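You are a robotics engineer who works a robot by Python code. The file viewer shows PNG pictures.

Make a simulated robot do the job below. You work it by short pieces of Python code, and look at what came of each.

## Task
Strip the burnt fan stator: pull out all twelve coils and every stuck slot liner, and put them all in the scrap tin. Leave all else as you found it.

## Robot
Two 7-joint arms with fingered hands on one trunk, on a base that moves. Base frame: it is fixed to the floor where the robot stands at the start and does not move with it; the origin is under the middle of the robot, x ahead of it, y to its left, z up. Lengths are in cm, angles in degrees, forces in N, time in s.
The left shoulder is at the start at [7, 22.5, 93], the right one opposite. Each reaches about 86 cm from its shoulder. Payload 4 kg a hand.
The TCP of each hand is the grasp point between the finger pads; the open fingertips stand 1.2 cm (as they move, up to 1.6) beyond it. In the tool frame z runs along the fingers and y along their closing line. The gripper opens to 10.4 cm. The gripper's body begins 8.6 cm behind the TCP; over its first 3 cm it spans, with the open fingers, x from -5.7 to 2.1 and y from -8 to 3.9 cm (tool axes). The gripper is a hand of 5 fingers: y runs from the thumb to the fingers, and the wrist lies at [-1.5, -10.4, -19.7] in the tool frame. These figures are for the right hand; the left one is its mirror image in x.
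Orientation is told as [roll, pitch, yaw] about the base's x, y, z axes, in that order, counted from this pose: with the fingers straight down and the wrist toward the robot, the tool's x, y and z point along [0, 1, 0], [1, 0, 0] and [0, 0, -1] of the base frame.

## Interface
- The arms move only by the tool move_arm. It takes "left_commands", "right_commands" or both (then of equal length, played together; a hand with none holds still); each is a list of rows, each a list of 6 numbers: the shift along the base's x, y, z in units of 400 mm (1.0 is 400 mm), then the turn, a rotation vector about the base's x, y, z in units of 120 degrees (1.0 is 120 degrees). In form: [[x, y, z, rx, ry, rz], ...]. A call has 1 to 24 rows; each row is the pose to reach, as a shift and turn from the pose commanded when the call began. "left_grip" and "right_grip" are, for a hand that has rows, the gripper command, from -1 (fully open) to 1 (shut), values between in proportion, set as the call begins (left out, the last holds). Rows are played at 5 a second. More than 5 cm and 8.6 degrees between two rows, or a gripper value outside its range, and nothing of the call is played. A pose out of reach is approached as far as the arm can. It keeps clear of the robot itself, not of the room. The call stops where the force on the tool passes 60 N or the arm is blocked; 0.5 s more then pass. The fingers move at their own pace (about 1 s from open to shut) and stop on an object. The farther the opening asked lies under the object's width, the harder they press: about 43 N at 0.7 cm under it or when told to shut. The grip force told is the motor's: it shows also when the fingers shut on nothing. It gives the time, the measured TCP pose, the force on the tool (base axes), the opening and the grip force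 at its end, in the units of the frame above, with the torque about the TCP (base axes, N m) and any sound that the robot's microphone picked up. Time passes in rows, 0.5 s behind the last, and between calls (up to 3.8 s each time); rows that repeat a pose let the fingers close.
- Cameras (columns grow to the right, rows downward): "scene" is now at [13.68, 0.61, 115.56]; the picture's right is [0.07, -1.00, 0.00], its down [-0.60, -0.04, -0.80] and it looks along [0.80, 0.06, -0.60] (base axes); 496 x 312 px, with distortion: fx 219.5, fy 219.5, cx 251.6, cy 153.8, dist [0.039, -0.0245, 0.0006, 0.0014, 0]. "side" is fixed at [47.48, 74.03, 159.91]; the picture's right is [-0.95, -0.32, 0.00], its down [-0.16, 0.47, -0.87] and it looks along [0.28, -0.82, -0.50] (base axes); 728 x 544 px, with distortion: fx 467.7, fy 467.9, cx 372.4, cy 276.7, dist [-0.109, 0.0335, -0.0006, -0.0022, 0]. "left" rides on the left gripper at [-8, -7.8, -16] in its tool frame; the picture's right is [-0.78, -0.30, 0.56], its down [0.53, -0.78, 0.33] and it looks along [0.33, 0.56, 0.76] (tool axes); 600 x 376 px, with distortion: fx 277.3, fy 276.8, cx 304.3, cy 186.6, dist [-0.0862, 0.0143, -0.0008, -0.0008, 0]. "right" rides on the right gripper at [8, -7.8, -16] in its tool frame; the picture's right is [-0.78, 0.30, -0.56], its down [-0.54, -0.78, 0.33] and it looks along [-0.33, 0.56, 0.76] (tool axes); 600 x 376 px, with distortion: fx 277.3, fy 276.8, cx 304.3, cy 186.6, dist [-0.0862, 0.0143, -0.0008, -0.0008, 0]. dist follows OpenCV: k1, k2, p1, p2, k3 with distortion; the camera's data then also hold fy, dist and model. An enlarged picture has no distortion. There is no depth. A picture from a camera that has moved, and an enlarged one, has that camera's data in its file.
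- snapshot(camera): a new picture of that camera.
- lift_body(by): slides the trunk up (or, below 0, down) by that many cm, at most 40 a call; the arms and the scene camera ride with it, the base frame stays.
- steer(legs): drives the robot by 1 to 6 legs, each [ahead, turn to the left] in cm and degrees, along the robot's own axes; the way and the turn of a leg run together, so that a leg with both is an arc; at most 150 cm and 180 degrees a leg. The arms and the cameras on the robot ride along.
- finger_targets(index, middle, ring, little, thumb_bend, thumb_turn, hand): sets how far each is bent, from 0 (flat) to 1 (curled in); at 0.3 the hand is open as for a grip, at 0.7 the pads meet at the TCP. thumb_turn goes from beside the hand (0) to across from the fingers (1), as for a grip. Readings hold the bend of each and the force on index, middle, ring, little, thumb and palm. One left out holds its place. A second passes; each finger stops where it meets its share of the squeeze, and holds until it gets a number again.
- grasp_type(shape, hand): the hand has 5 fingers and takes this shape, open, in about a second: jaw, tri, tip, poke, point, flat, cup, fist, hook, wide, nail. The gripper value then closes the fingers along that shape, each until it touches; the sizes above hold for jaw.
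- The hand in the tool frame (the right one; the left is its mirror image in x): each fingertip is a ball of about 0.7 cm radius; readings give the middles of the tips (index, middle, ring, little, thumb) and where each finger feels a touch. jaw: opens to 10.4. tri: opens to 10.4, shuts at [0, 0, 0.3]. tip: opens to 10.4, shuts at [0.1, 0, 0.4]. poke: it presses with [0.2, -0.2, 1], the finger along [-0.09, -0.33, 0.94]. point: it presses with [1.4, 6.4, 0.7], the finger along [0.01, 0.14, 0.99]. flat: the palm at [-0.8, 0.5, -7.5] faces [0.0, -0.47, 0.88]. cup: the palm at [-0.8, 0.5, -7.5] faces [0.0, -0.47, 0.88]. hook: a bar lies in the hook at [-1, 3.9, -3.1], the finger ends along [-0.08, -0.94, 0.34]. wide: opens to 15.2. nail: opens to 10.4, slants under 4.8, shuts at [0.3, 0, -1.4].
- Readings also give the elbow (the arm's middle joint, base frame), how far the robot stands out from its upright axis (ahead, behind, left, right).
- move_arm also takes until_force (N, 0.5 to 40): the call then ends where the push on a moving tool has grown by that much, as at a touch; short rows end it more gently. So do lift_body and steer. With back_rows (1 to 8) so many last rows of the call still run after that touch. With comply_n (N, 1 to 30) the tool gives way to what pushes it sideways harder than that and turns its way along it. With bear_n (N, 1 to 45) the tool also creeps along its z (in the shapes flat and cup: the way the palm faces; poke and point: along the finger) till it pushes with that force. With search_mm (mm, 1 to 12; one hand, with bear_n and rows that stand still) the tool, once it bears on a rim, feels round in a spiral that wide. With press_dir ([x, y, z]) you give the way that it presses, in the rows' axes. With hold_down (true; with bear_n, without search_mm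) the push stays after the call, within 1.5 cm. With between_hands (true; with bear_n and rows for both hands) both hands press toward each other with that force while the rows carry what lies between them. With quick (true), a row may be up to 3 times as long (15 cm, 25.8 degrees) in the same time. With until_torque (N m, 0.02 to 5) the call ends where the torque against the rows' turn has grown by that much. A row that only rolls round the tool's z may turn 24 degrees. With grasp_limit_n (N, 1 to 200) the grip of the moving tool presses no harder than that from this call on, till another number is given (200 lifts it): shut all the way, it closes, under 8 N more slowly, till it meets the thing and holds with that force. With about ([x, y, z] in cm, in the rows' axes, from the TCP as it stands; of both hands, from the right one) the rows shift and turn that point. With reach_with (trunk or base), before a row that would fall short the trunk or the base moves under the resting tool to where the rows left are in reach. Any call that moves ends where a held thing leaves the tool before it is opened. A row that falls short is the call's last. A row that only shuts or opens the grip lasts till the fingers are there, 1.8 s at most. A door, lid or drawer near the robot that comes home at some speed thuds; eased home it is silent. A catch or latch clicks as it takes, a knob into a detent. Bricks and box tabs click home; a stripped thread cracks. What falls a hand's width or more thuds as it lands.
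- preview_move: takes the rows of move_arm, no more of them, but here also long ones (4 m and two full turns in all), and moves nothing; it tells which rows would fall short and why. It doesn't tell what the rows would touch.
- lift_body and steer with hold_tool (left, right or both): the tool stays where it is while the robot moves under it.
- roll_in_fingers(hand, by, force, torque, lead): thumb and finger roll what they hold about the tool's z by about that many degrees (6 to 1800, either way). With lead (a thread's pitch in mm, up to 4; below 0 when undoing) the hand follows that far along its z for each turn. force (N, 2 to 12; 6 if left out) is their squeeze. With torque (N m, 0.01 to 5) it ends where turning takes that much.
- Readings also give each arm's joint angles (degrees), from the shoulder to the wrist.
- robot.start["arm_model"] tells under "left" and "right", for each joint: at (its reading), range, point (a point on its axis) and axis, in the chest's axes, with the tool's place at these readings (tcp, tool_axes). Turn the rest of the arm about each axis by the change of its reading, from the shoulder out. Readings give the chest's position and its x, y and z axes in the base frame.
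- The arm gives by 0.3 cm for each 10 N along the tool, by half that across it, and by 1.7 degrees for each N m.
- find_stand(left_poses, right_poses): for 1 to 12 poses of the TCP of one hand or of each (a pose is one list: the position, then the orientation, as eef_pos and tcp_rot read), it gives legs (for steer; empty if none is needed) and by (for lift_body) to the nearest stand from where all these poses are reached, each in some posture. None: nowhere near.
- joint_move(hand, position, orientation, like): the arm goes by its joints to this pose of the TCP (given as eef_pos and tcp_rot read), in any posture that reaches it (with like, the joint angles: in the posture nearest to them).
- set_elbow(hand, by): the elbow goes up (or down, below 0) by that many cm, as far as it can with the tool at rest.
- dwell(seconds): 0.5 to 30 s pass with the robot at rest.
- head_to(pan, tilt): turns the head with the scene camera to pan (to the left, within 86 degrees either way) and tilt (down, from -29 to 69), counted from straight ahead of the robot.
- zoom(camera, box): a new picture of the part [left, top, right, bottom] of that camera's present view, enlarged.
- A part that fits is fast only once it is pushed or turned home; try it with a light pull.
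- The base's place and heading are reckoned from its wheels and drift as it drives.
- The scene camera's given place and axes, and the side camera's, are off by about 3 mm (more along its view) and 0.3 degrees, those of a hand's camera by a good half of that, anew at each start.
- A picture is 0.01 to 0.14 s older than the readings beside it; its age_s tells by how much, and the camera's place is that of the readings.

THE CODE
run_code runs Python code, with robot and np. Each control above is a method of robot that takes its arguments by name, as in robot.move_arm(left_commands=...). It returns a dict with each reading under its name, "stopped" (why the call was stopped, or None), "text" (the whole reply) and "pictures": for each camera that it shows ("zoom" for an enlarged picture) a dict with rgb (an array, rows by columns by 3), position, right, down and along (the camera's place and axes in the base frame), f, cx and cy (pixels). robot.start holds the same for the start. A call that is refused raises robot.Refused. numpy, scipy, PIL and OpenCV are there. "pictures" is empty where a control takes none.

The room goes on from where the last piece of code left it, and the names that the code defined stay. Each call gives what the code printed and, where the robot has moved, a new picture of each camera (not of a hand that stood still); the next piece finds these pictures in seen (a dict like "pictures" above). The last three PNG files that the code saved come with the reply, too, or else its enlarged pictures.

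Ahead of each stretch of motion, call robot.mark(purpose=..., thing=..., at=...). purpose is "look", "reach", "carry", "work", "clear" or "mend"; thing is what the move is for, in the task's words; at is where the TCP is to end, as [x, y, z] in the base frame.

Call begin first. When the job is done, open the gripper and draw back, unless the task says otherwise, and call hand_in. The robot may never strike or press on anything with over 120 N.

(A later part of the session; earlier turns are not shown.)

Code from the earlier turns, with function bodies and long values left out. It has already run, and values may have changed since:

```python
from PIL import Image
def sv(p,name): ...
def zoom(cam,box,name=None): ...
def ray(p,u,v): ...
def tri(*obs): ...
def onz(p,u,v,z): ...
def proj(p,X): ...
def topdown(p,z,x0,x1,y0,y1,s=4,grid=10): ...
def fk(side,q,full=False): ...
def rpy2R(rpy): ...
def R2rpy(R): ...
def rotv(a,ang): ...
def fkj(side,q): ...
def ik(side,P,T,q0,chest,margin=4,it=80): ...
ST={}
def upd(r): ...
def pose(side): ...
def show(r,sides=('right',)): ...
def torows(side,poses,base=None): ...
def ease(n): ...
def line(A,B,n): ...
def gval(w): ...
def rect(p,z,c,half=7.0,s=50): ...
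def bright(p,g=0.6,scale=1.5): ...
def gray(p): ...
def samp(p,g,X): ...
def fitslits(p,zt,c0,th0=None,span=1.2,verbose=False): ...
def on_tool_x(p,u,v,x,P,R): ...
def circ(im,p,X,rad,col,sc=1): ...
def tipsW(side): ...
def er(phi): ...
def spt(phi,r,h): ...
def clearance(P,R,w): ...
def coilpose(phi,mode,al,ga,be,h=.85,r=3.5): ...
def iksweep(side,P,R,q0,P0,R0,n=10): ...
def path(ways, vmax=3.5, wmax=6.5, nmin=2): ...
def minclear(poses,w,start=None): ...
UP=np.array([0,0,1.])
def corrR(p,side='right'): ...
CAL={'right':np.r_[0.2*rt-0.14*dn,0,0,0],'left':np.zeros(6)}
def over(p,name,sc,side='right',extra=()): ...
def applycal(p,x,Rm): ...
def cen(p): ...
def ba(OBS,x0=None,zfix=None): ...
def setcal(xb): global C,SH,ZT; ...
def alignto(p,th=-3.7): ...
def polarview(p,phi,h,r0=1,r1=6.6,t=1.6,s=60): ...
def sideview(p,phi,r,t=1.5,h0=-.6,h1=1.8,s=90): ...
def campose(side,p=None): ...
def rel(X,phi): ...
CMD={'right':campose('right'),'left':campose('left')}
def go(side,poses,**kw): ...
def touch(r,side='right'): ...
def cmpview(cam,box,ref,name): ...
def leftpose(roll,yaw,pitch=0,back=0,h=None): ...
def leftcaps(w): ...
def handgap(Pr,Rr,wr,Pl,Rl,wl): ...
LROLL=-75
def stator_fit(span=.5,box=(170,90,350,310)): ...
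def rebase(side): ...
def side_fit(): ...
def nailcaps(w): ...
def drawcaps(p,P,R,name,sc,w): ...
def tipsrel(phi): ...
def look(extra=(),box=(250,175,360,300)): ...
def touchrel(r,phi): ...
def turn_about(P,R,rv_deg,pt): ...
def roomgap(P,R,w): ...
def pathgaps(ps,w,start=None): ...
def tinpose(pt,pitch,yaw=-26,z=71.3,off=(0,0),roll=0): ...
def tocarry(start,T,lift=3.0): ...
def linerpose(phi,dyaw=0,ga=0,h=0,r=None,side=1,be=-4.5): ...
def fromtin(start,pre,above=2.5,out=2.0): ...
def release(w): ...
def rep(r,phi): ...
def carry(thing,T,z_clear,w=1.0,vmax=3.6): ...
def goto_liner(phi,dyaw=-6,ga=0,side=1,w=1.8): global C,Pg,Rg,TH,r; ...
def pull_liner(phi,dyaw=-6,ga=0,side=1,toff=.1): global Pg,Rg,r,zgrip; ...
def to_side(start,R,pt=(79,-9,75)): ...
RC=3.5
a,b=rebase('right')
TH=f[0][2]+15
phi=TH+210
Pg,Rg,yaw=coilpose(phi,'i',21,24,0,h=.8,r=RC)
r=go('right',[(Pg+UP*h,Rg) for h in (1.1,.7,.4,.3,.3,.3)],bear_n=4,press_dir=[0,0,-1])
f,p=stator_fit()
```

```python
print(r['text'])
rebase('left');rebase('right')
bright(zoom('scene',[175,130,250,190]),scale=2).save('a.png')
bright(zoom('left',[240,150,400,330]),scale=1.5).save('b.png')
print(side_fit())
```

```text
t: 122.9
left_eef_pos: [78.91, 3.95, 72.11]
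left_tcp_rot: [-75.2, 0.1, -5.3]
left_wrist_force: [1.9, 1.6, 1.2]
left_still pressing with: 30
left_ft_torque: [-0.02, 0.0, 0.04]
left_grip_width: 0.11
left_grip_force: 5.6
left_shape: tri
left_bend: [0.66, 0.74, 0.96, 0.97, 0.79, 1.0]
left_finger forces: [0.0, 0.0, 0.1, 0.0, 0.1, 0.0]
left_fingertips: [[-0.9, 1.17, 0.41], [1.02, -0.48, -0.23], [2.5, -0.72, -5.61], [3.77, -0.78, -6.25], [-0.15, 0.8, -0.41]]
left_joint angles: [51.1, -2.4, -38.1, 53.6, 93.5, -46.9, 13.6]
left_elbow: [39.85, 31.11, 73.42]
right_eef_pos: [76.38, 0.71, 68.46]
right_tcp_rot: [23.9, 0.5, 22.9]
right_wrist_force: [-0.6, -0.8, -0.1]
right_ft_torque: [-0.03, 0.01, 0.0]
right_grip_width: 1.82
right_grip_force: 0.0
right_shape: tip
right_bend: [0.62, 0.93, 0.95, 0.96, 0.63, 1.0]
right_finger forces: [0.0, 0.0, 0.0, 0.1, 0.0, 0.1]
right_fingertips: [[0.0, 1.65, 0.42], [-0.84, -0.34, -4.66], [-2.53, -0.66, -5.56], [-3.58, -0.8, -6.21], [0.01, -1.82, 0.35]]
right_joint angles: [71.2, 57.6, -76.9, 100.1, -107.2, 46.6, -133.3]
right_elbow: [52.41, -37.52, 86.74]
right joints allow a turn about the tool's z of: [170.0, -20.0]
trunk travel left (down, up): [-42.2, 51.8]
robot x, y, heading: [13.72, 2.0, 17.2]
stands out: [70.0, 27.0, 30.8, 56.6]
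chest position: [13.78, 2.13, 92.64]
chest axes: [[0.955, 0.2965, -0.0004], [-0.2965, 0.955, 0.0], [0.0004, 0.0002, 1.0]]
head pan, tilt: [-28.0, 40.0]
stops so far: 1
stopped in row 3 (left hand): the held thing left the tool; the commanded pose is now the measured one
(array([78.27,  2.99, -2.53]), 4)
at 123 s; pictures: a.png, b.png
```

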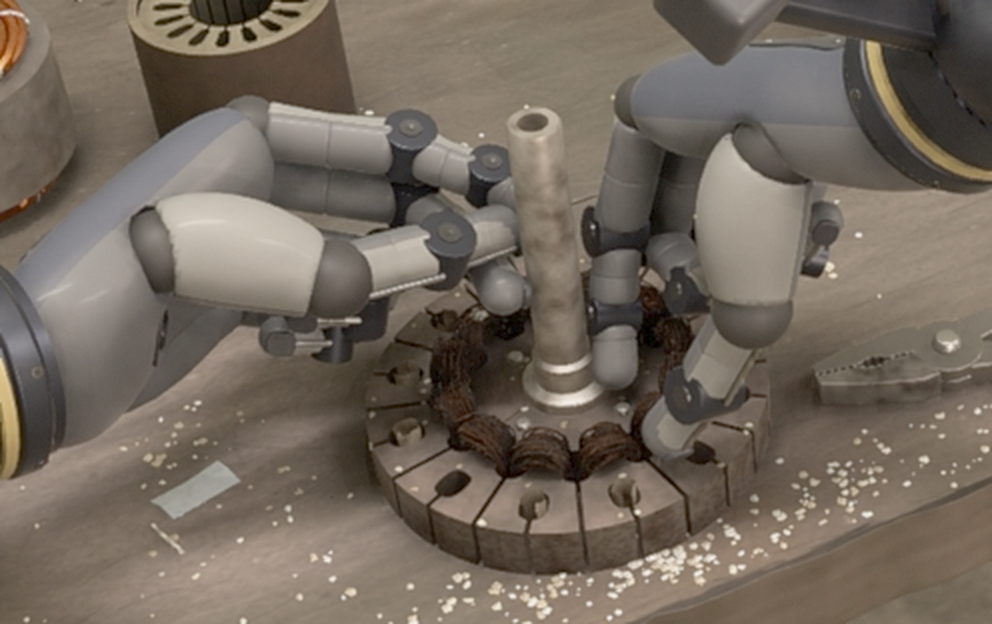

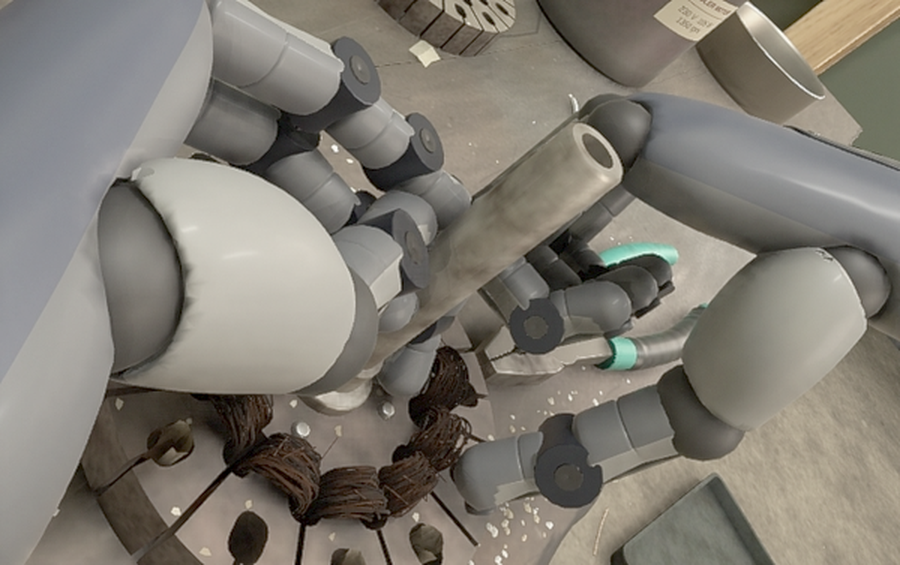

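```python
f,p=stator_fit();print(f);C=f[0][:2].copy();TH=f[0][2]+15;phi=TH+210
a,b=CMD['left'];Pl,Rl=leftpose(LROLL,-5,back=-.2)
robot.mark(purpose='mend',thing='burnt fan stator',at=list(Pl))
back=Pl-Rl[:,2]*2.6
r=go('left',path([CMD['left'],(a+[0,1.5,1.2],b),(back,Rl)],vmax=1.2));show(r,('left',))
r=go('left',[(back,Rl)],grip=gval(3.2));show(r,('left',));print(r['left_fingertips'])
f,p=stator_fit();print(f);C=f[0][:2].copy();TH=f[0][2]+15;phi=TH+210
a,b=campose('left');print(a.round(2),back.round(2),side_fit())
L6=applycal(zoom('left',[270,170,390,290]),CAL['left'],b)
im=np.array(bright(L6,scale=1.6))
for t,rad in zip(np.array(ST['left_fingertips'])[[0,1,4]],(.68,.68,.77)): circ(im,L6,a+b@t,rad,(0,255,0),1.6)
circ(im,L6,spt(0,0,SH+.08),.05,(255,0,0),1.6);Image.fromarray(im).save('a.png')
```

```text
(array([78.819,  3.165,  0.29 ]), 6, 0.012)
t 124.4 stopped None
  left [78.72, 5.77, 76.23] [-75.1, 0.2, -5.5] F [1.2, -0.8, -0.4] w 0.0 gf 14.3 ff [0.0, 0.0, 0.0, 0.1, 0.0, 0.0]
t 125.5 stopped None
  left [78.73, 5.76, 76.21] [-75.1, 0.1, -5.5] F [1.3, 0.6, 0.6] w 3.28 gf 0.0 ff [0.0, 0.1, 0.0, 0.0, 0.0, 0.0]
[[-0.82, 2.23, 0.39], [0.89, 2.3, 0.43], [2.49, -0.69, -5.57], [3.7, -0.95, -6.26], [0.02, -2.39, 0.22]]
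(array([78.788,  3.079, -0.285]), 8, 0.004)
[78.9   5.66 75.92] [79.04  5.71 75.77] (array([78.3 ,  3.35, -2.12]), 3)
at 126 s; pictures: scene, left, side, a.png
```

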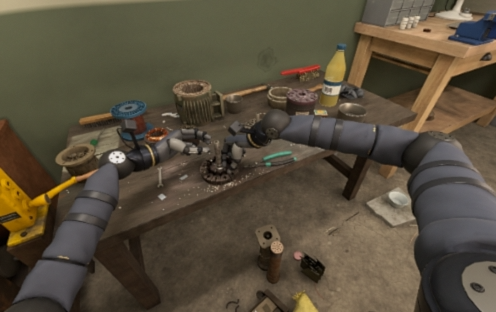

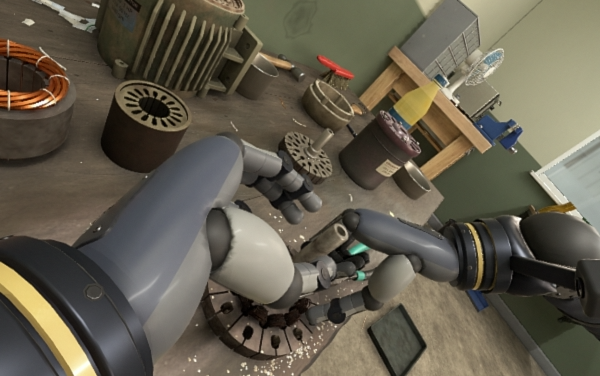

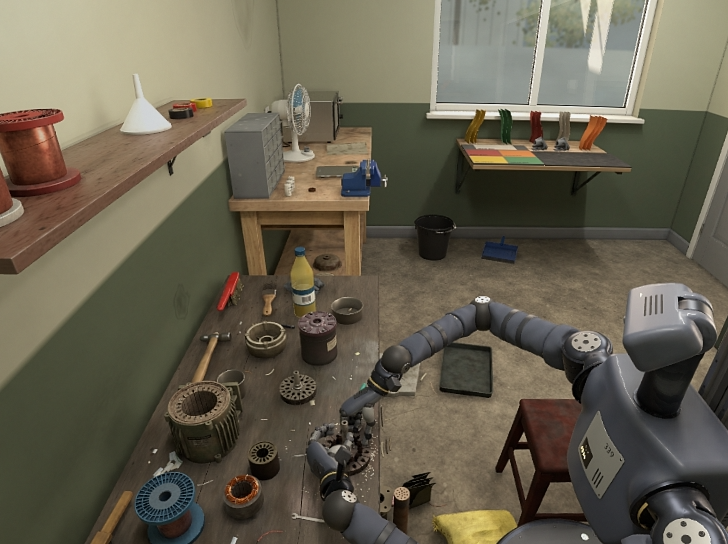

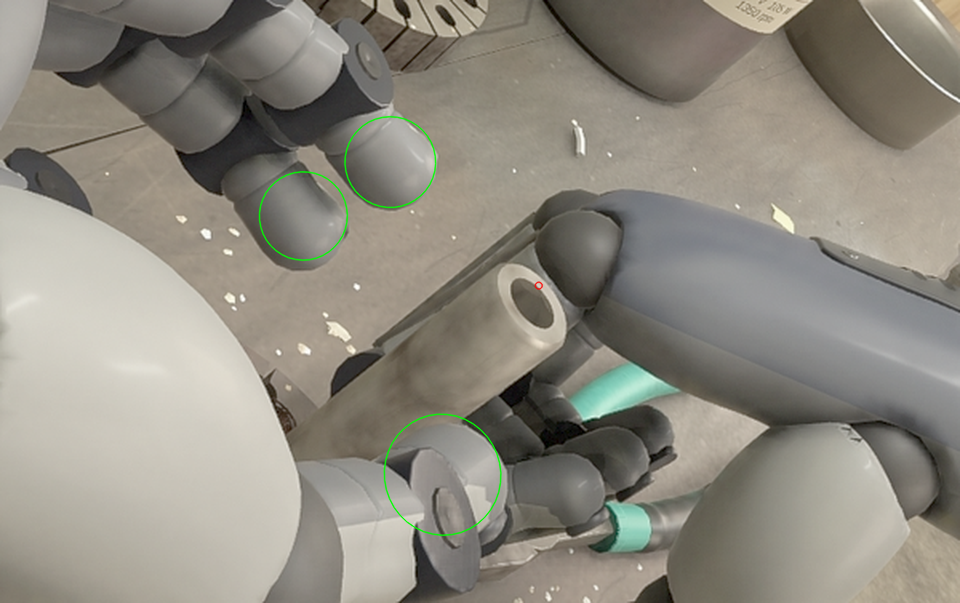

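```python
rebase('left')
Pl,Rl=leftpose(LROLL,-5,back=-.2);Pl=Pl+[-.08,0,0]
r=go('left',line(CMD['left'],(Pl,Rl),3));show(r,('left',))
r=go('left',[(Pl,Rl)],grip=1,grasp_limit_n=200);show(r,('left',));print(touch(r,'left'))
robot.mark(purpose='work',thing='burnt fan stator',at=list(Pl))
r=go('left',[CMD['left']]*4,bear_n=18,press_dir=[0,0,-1],hold_down=True);show(r,('left','right'));print(touch(r,'left'),r['left_fingertips'])
f,p=stator_fit();print(f,side_fit());C=f[0][:2].copy();TH=f[0][2]+15;phi=TH+210;print(tipsrel(phi))
look([spt(phi,RC,1.1)])
```

```text
t 126.5 stopped None
  left [78.53, 3.19, 75.34] [-74.7, 0.1, -4.9] F [-0.1, -0.2, -0.1] w 3.31 gf 0.1 ff [0.0, 0.0, 0.0, 0.0, 0.0, 0.0]
t 129.0 stopped None
  left [78.62, 3.09, 75.16] [-74.6, 0.2, -4.8] F [-2.4, 1.2, 0.5] w 0.74 gf 42.9 ff [21.7, 17.4, 0.1, 0.0, 41.5, 0.0]
['left_mean force: [-0.2, 0.42, 0.02]', 'left_touch: [[-0.97, 0.84, 0.28], [0.79, 0.87, 0.43], -, -, [-0.19, -0.67, 0.29]]', 'right_mean force: [0.04, -0.18, 0.03]']
t 130.1 stopped None
  left [78.64, 3.17, 75.03] [-75.1, -0.7, -4.7] F [-0.4, 2.8, 15.5] w 0.74 gf 42.7 ff [22.1, 19.2, 0.0, 0.0, 42.0, 0.0]
  right [76.31, 0.64, 68.55] [23.8, 0.3, 22.8] F [-0.4, -0.1, 0.9] w 1.82 gf 0.0 ff [1.1, 0.0, 0.0, 0.0, 0.0, 0.0]
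['left_mean force: [-1.82, 1.85, 9.9]', 'left_touch: [[-1.01, 1.0, 0.42], [0.74, 0.74, 0.48], -, -, [-0.38, -0.58, 0.26]]', 'right_mean force: [0.36, -0.2, 0.18]'] [[-1.0, 1.26, 0.34], [0.85, 1.21, 0.32], [2.44, -0.39, -6.48], [3.77, -0.61, -7.07], [-0.16, -0.92, 0.23]]
(array([78.666,  3.016, -0.571]), 5, 0.002) (array([79.97,  3.42, -0.08]), 2)
[[1.53, 0.39, 1.32], [4.8, -0.87, 1.39]]
at 130 s; pictures: scene, left, side, a.png
```

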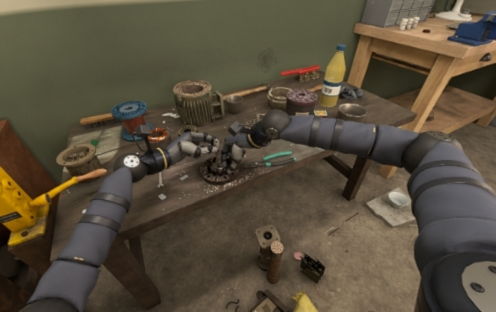

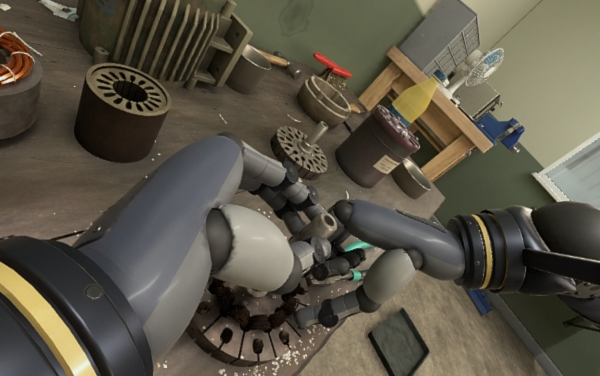

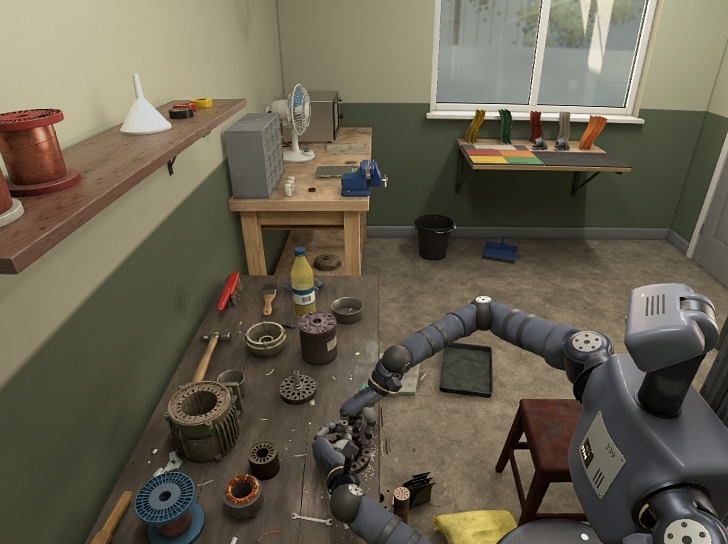

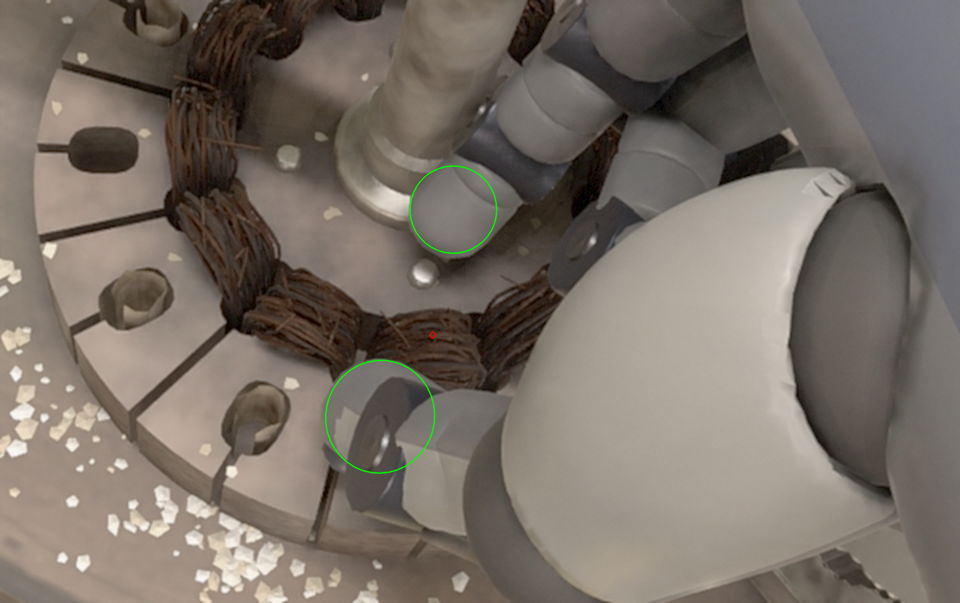

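```python
rebase('right')
Pg,Rg,yaw=coilpose(phi,'i',21,24,0,h=.8,r=RC)
robot.mark(purpose='mend',thing='coil',at=list(Pg))
r=go('right',[(Pg+UP*h,Rg) for h in (.5,.35,.3,.3,.3)],bear_n=4,press_dir=[0,0,-1]);rep(r,phi)
f,p=stator_fit();print(f);C=f[0][:2].copy();print(tipsrel(phi))
robot.mark(purpose='work',thing='coil',at=list(Pg+UP*2.6))
r=go('right',[CMD['right']]*4,grip=1,grasp_limit_n=200,bear_n=4,press_dir=[0,0,-1]);rep(r,phi)
if r['stopped'] is None:
    a,b=rebase('right')
    r=go('right',[(a+UP*h,b) for h in (.5,1.0,1.4)]);rep(r,phi);print('   left',r['left_wrist_force'],r['left_eef_pos'])
look([spt(phi,RC,1.1)])
bright(zoom('left',[255,290,335,350]),scale=1.7).save('b.png')
bright(zoom('side',[345,432,372,462]),scale=1.3).save('c.png')
```

```text
t 131.6 tcp [76.17, 0.31, 68.05] F(r,t,z) [1.0, 0.2, 3.6] w 2.06 gf 0.0 ff [1.3, 2.1] tips [[1.85, 0.44, 0.81], [5.0, -0.68, 0.96]] touch [[1.86, 0.57, -0.0], [5.26, -0.68, 0.04]] [] 
(array([78.604,  3.084, -0.606]), 7, 0.005)
[[1.85, 0.53, 0.81], [5.01, -0.59, 0.96]]
t 132.9 tcp [76.05, 0.37, 67.94] F(r,t,z) [0.8, -0.4, 3.9] w 0.68 gf 43.5 ff [34.6, 36.4] tips [[2.78, 0.04, 0.98], [4.47, -0.08, 1.0]] touch [[3.14, 0.06, 0.83], [4.05, -0.18, 1.01]] [] 
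t 134.0 tcp [76.02, 0.13, 68.22] F(r,t,z) [2.6, -2.0, -13.8] w 0.63 gf 43.1 ff [29.3, 31.4] tips [[2.68, 0.4, 1.06], [4.38, 0.29, 1.18]] touch [[2.95, 0.38, 1.04], [3.86, 0.32, 1.15]] [] 
   left [-2.3, 2.0, 17.5] [78.77, 3.08, 75.09]
at 134 s; pictures: scene, right, side, a.png, b.png, c.png
```

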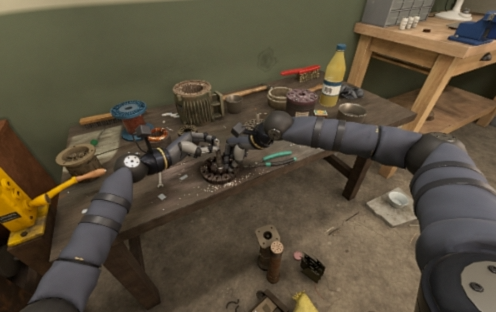

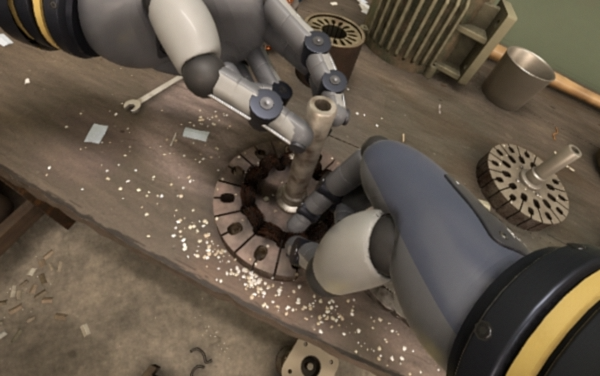

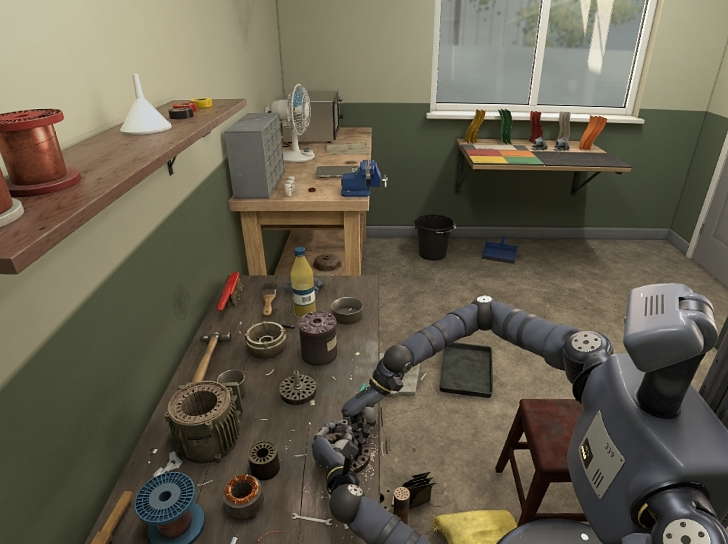

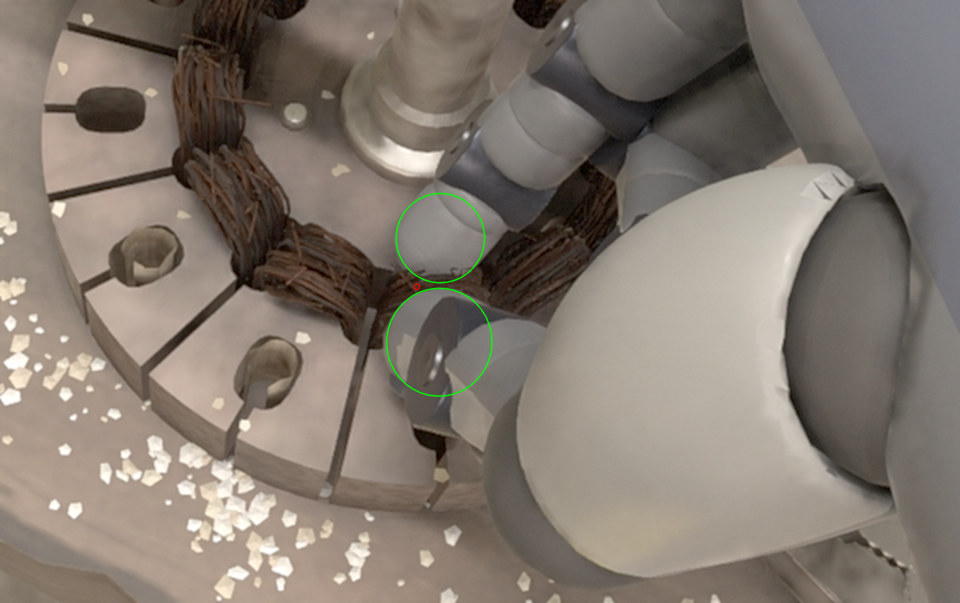

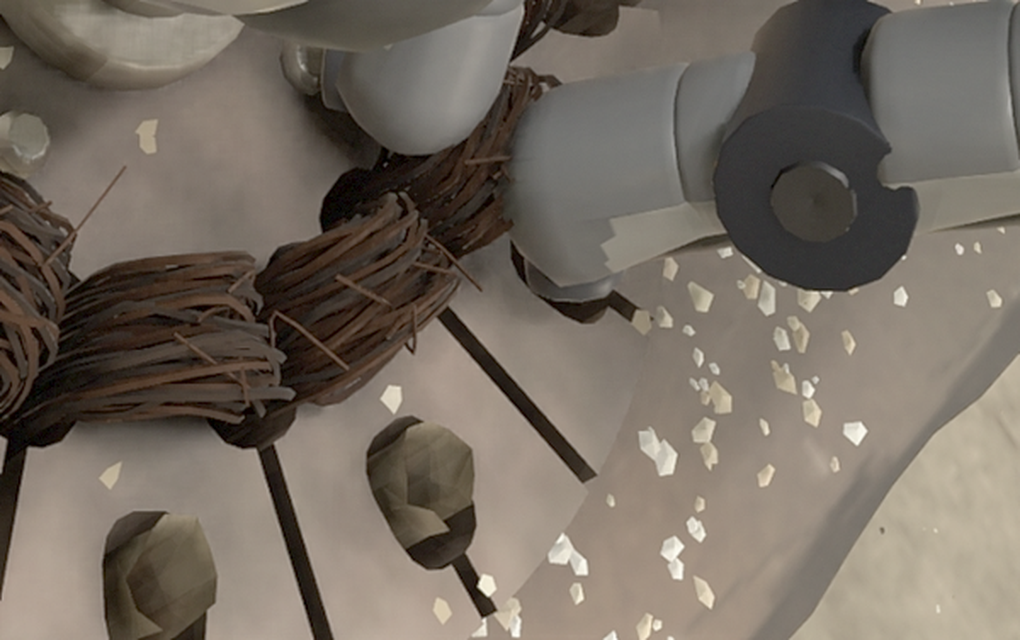

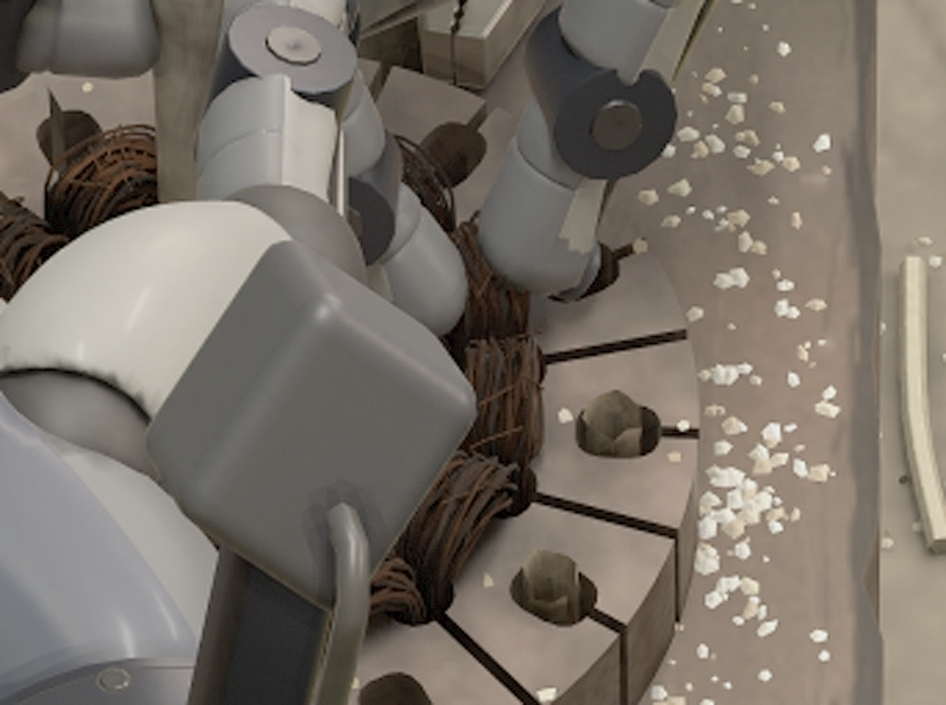

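```python
r=go('right',[(a+UP*h,b) for h in (1.8,2.2)]);rep(r,phi);print('   left',r['left_wrist_force'],r['left_eef_pos'])
look([spt(phi,RC,1.1)])
bright(zoom('left',[255,290,335,350]),scale=1.7).save('b.png')
bright(zoom('side',[345,432,372,462]),scale=1.3).save('c.png')
```

```text
t 135.1 tcp [76.2, 0.28, 69.85] F(r,t,z) [0.1, -0.1, 0.2] w 0.02 gf 26.7 ff [0.1, 0.0] tips [[4.06, -0.36, 3.29], [3.37, 0.92, 2.85]] touch None [] stopped in row 2 (right hand): the held thing left the tool; the commanded pose is now the measured one
   left [2.3, 0.2, 17.5] [78.74, 3.08, 75.08]
at 135 s; pictures: scene, right, side, a.png, b.png, c.png
```

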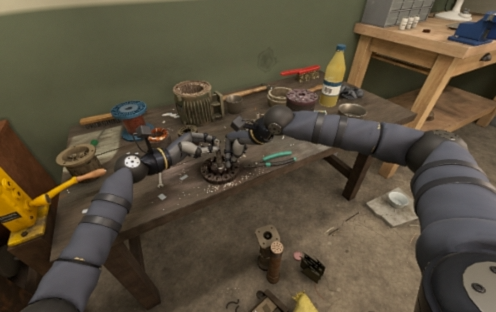

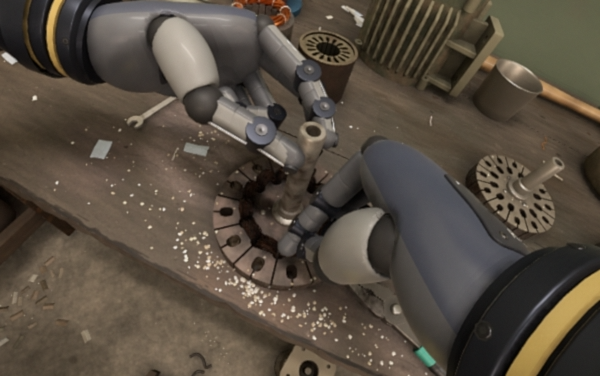

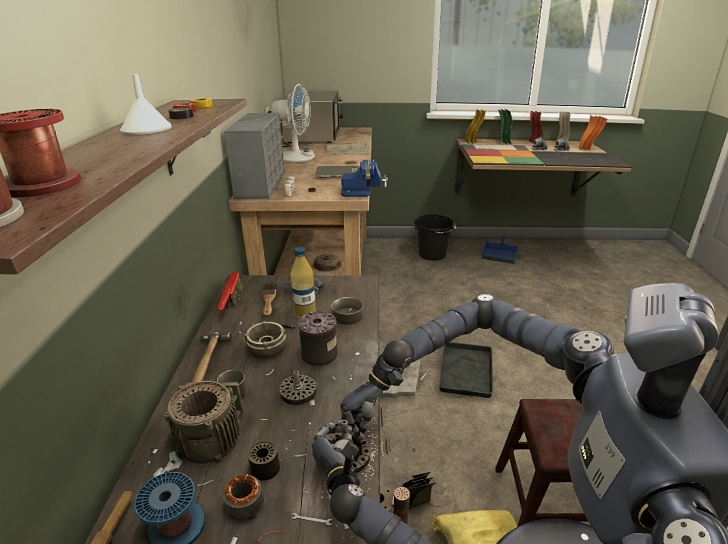

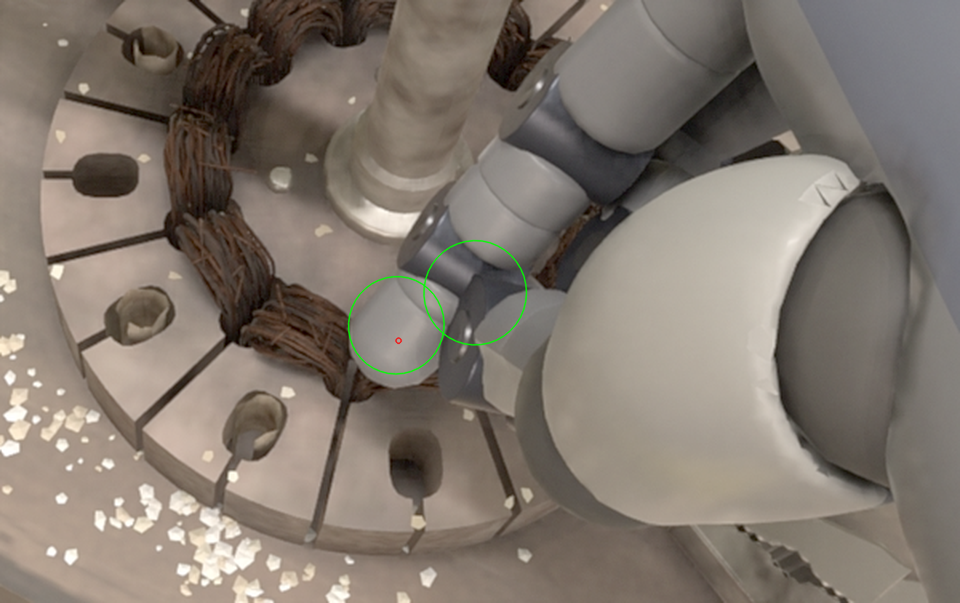

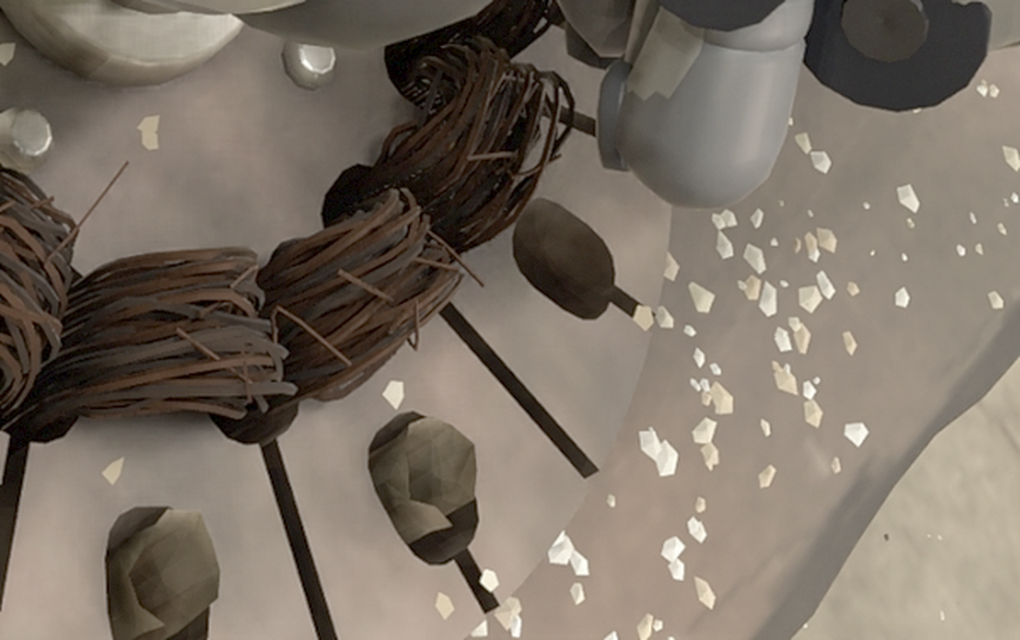

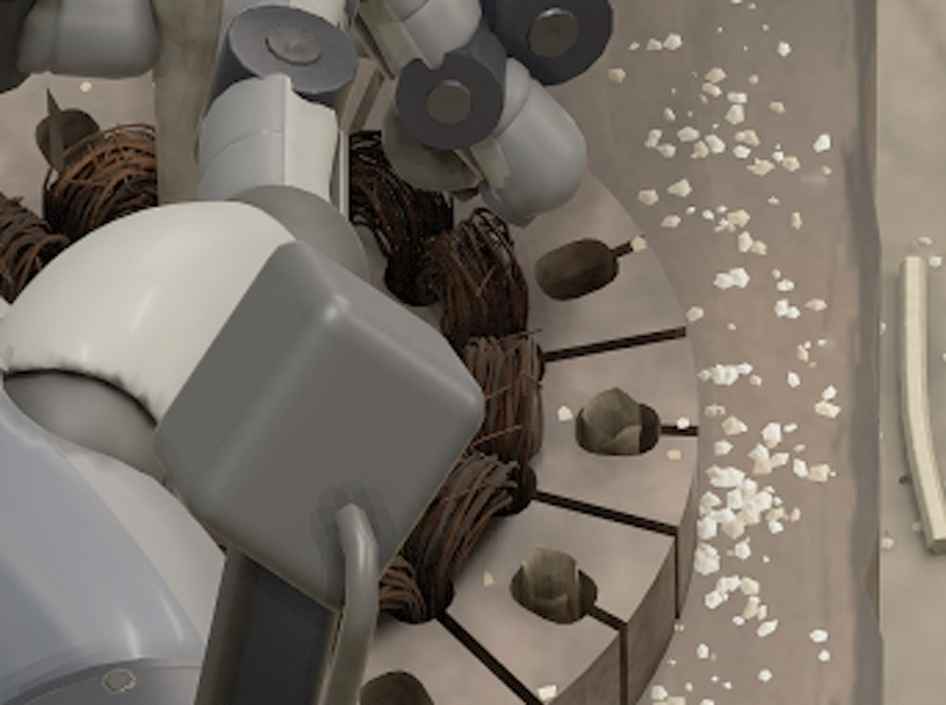

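```python
rebase('right');rebase('left')
for w in (1.7,1.1,.3):
    print('w',w)
    for al in (0,5,10,15,20):
        print('  ',al,[(ga,[round(float(clearance(*coilpose(phi,'i',al,ga,be,h=.8,r=RC)[:2],w)[0]),2) for be in (0,-5)]) for ga in (25,30,35,40)])
print([round(float(clearance(*coilpose(phi,'i',5,ga,-3,h=.7,r=RC)[:2],.3)[1]),2) for ga in (25,30,35,40)])
for al,ga in ((5,32),(0,35)):
    P,R,y=coilpose(phi,'i',al,ga,-3,h=.8,r=RC)
    print(y,handgap(P,R,.3,*CMD['left'],1),handgap(P+UP*3,R,.3,*CMD['left'],1),robot.preview_move(right_commands=torows('right',line(CMD['right'],(P,R),5),CMD['right']))['text'][:200])
print(r['right_joint angles'],r['right_fingertips'],r['right_bend'])
```

```text
w 1.7
   0 [(25, [-0.61, -0.45]), (30, [-0.45, -0.31]), (35, [-0.33, -0.22]), (40, [-0.26, -0.15])]
   5 [(25, [-0.37, -0.24]), (30, [-0.23, -0.12]), (35, [-0.14, -0.04]), (40, [-0.05, 0.04])]
   10 [(25, [-0.15, -0.04]), (30, [-0.04, 0.05]), (35, [0.06, 0.15]), (40, [0.16, 0.23])]
   15 [(25, [0.05, 0.14]), (30, [0.16, 0.24]), (35, [0.27, 0.34]), (40, [0.34, 0.4])]
   20 [(25, [0.25, 0.33]), (30, [0.37, 0.43]), (35, [0.45, 0.5]), (40, [0.51, 0.54])]
w 1.1
   0 [(25, [-0.51, -0.33]), (30, [-0.31, -0.15]), (35, [-0.17, -0.04]), (40, [-0.06, 0.04])]
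   5 [(25, [-0.26, -0.11]), (30, [-0.09, 0.05]), (35, [0.03, 0.14]), (40, [0.12, 0.21])]
   10 [(25, [-0.03, 0.1]), (30, [0.12, 0.22]), (35, [0.22, 0.31]), (40, [0.31, 0.4])]
   15 [(25, [0.18, 0.29]), (30, [0.3, 0.39]), (35, [0.41, 0.49]), (40, [0.5, 0.57])]
   20 [(25, [0.37, 0.46]), (30, [0.49, 0.57]), (35, [0.6, 0.66]), (40, [0.68, 0.73])]
w 0.3
   0 [(25, [-0.39, -0.2]), (30, [-0.15, 0.03]), (35, [0.03, 0.18]), (40, [0.16, 0.29])]
   5 [(25, [-0.13, 0.04]), (30, [0.09, 0.24]), (35, [0.24, 0.37]), (40, [0.36, 0.47])]
   10 [(25, [0.11, 0.26]), (30, [0.3, 0.43]), (35, [0.44, 0.55]), (40, [0.53, 0.62])]
   15 [(25, [0.33, 0.46]), (30, [0.5, 0.61]), (35, [0.61, 0.7]), (40, [0.7, 0.79])]
   20 [(25, [0.54, 0.64]), (30, [0.67, 0.76]), (35, [0.78, 0.86]), (40, [0.88, 0.95])]
[2.17, 1.81, 1.31, 0.79]
39.428999999999974 0.87 0.13 every row is in reach
right fingertips at the last pose, as now bent (base frame): [[75.5, 0.1, 68.2], [77.9, -2.6, 71.5], [78.8, -4.2, 71.3], [79.5, -5.2, 71.3], [76.9, 0.2, 67.7]]
44.428999999999974 0.77 -0.02 right hand would fall short: row 5 (row 5: joint 7 at its end (1 is at the shoulder); short by 0.5 cm and 6.0 degrees; another posture of the arm reaches the last pose; with reach_with the robot looks
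[71.8, 58.6, -75.9, 100.7, -105.2, 47.2, -134.8] [[0.47, -0.7, -0.09], [-0.84, -0.42, -4.81], [-2.58, -0.67, -5.56], [-3.53, -0.82, -6.27], [-0.57, 0.4, -0.07]] [0.74, 0.94, 0.95, 0.97, 0.82, 1.0]
at 135 s; pictures: scene, side
```

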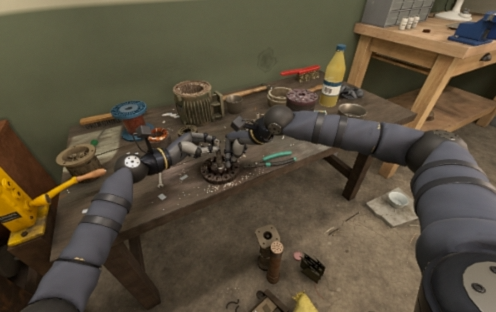

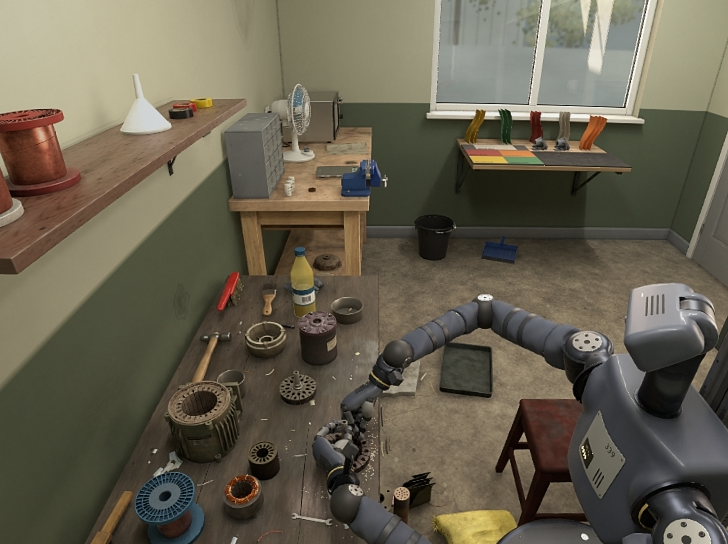

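```python
ph=TH+300
for w in (1.7,1.1,.3):
    print('w',w)
    for al in (0,5,10,15,20):
        print('  ',al,[(ga,[round(float(clearance(*coilpose(ph,'t',al,ga,be,h=.8,r=RC)[:2],w)[0]),2) for be in (0,5)]) for ga in (25,30,35,40)])
print([round(float(clearance(*coilpose(ph,'t',5,ga,0,h=.7,r=RC)[:2],.3)[1]),2) for ga in (25,30,35,40)])
for p_ in (TH+240,TH+270,TH+300,TH):
  for al,ga in ((5,32),):
    P,R,y=coilpose(p_,'t',al,ga,0,h=.8,r=RC)
    ps=path([CMD['right'],(CMD['right'][0]+[1,-5,3],R),(P+UP*3,R),(P,R)])
    print(round(p_),y,handgap(P,R,.3,*CMD['left'],1),handgap(P+UP*3,R,.3,*CMD['left'],1),len(ps),robot.preview_move(right_commands=torows('right',ps[:24],CMD['right']))['text'][:200])
```

```text
w 1.7
   0 [(25, [-0.59, -0.47]), (30, [-0.44, -0.34]), (35, [-0.32, -0.23]), (40, [-0.22, -0.14])]
   5 [(25, [-0.34, -0.24]), (30, [-0.2, -0.11]), (35, [-0.09, -0.01]), (40, [-0.02, 0.05])]
   10 [(25, [-0.1, -0.01]), (30, [0.03, 0.1]), (35, [0.11, 0.18]), (40, [0.18, 0.23])]
   15 [(25, [0.13, 0.2]), (30, [0.22, 0.29]), (35, [0.29, 0.35]), (40, [0.34, 0.39])]
   20 [(25, [0.33, 0.39]), (30, [0.41, 0.46]), (35, [0.46, 0.49]), (40, [0.49, 0.52])]
w 1.1
   0 [(25, [-0.45, -0.31]), (30, [-0.31, -0.19]), (35, [-0.17, -0.07]), (40, [-0.07, 0.03])]
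   5 [(25, [-0.22, -0.1]), (30, [-0.07, 0.04]), (35, [0.05, 0.15]), (40, [0.16, 0.24])]
   10 [(25, [0.01, 0.11]), (30, [0.16, 0.25]), (35, [0.27, 0.35]), (40, [0.35, 0.42])]
   15 [(25, [0.25, 0.33]), (30, [0.37, 0.45]), (35, [0.46, 0.53]), (40, [0.53, 0.58])]
   20 [(25, [0.46, 0.53]), (30, [0.56, 0.62]), (35, [0.63, 0.68]), (40, [0.68, 0.73])]
w 0.3
   0 [(25, [-0.24, -0.08]), (30, [-0.11, 0.03]), (35, [0.01, 0.14]), (40, [0.14, 0.25])]
   5 [(25, [-0.03, 0.11]), (30, [0.1, 0.23]), (35, [0.24, 0.35]), (40, [0.37, 0.46])]
   10 [(25, [0.17, 0.3]), (30, [0.32, 0.43]), (35, [0.47, 0.56]), (40, [0.57, 0.65])]
   15 [(25, [0.39, 0.49]), (30, [0.55, 0.64]), (35, [0.66, 0.75]), (40, [0.75, 0.82])]
   20 [(25, [0.6, 0.69]), (30, [0.74, 0.82]), (35, [0.84, 0.91]), (40, [0.92, 0.98])]
[2.18, 1.82, 1.31, 0.77]
254 -100.57100000000003 0.16 -0.51 28 every row is in reach
right fingertips at the last pose, as now bent (base frame): [[77.6, -4.0, 73.1], [74.0, -3.6, 76.4], [72.3, -3.0, 76.2], [71.1, -2.7, 76.2], [76.6, -4.9, 72.6]]
284 -70.57100000000003 0.77 -0.15 22 every row is in reach
right fingertips at the last pose, as now bent (base frame): [[79.3, 0.2, 68.3], [76.0, -1.3, 71.5], [74.2, -1.6, 71.4], [73.0, -2.0, 71.3], [78.9, -1.2, 67.7]]
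314 -40.571000000000026 1.12 0.32 16 every row is in reach
right fingertips at the last pose, as now bent (base frame): [[80.6, 0.9, 68.3], [78.5, -2.0, 71.5], [77.1, -3.2, 71.4], [76.2, -4.1, 71.3], [80.9, -0.5, 67.7]]
14 19.429000000000002 1.05 -0.37 7 every row is in reach
right fingertips at the last pose, as now bent (base frame): [[81.3, 3.7, 68.3], [82.8, 0.4, 71.5], [83.1, -1.4, 71.4], [83.4, -2.6, 71.3], [82.6, 3.2, 67.7]]
at 135 s; pictures: scene, side
```

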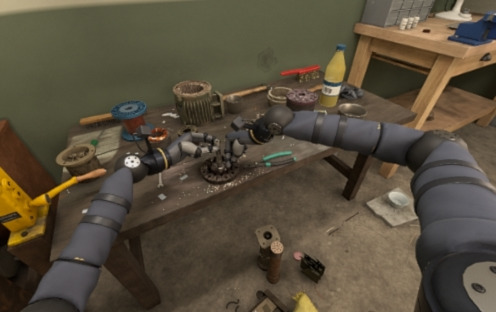

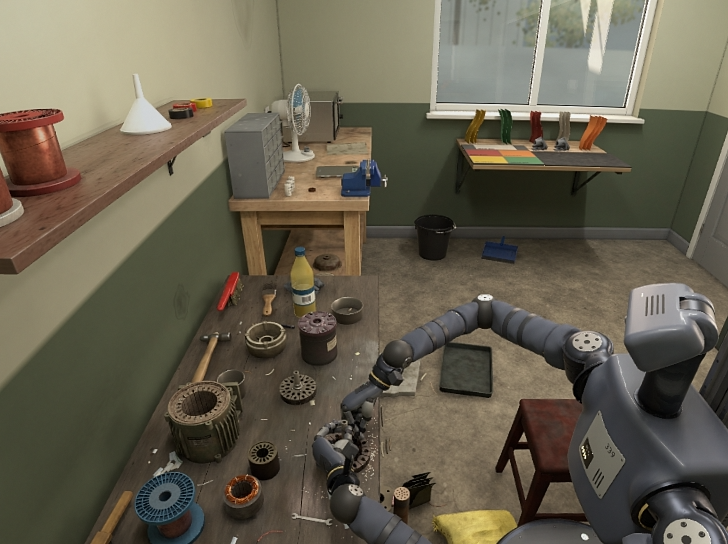

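```python
Pa,Ra_,_=coilpose(phi,'i',14,32,-3,h=.8,r=RC+.05)
robot.mark(purpose='mend',thing='coil',at=list(Pa))
r=go('right',line(CMD['right'],(Pa+UP*1.5,Ra_),3)+[(Pa+UP*1.5,Ra_)],grip=gval(1.75));rep(r,phi)
f,p=stator_fit();print(f);C=f[0][:2].copy();TH=f[0][2]+15;phi=TH+210;print(tipsrel(phi));rebase('right')
Pa,Ra_,_=coilpose(phi,'i',14,32,-3,h=.8,r=RC+.05)
r=go('right',[(Pa+UP*h,Ra_) for h in (1.1,.7,.4,.3,.3,.3)],bear_n=3,press_dir=[0,0,-1]);rep(r,phi)
f,p=stator_fit();print(f);C=f[0][:2].copy();print(tipsrel(phi));print(r['right_joint angles'])
look([spt(phi,RC,1.1)])
bright(zoom('side',[345,432,372,462]),scale=1.3).save('c.png')
```

```text
t 137.0 tcp [76.09, 0.16, 69.44] F(r,t,z) [-0.1, -0.8, 0.0] w 1.45 gf 0.1 ff [0.0, 0.0] tips [[2.11, 0.18, 2.46], [5.12, -0.48, 2.28]] touch None [] 
(array([78.707,  2.841,  1.043]), 3, 0.002)
[[2.01, -0.12, 2.46], [5.0, -0.87, 2.28]]
t 138.7 tcp [76.49, 0.07, 68.0] F(r,t,z) [0.8, 1.4, 3.7] w 1.64 gf 0.1 ff [0.0, 2.6] tips [[1.94, 0.31, 1.16], [4.95, -0.38, 0.98]] touch [[5.16, -0.36, 0.02]] [] 
(array([78.771,  2.856,  1.107]), 6, 0.007)
[[2.0, 0.28, 1.16], [5.0, -0.42, 0.98]]
[65.0, 58.8, -72.0, 92.9, -83.7, 39.8, -161.1]
at 139 s; pictures: scene, right, side, a.png, c.png
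```

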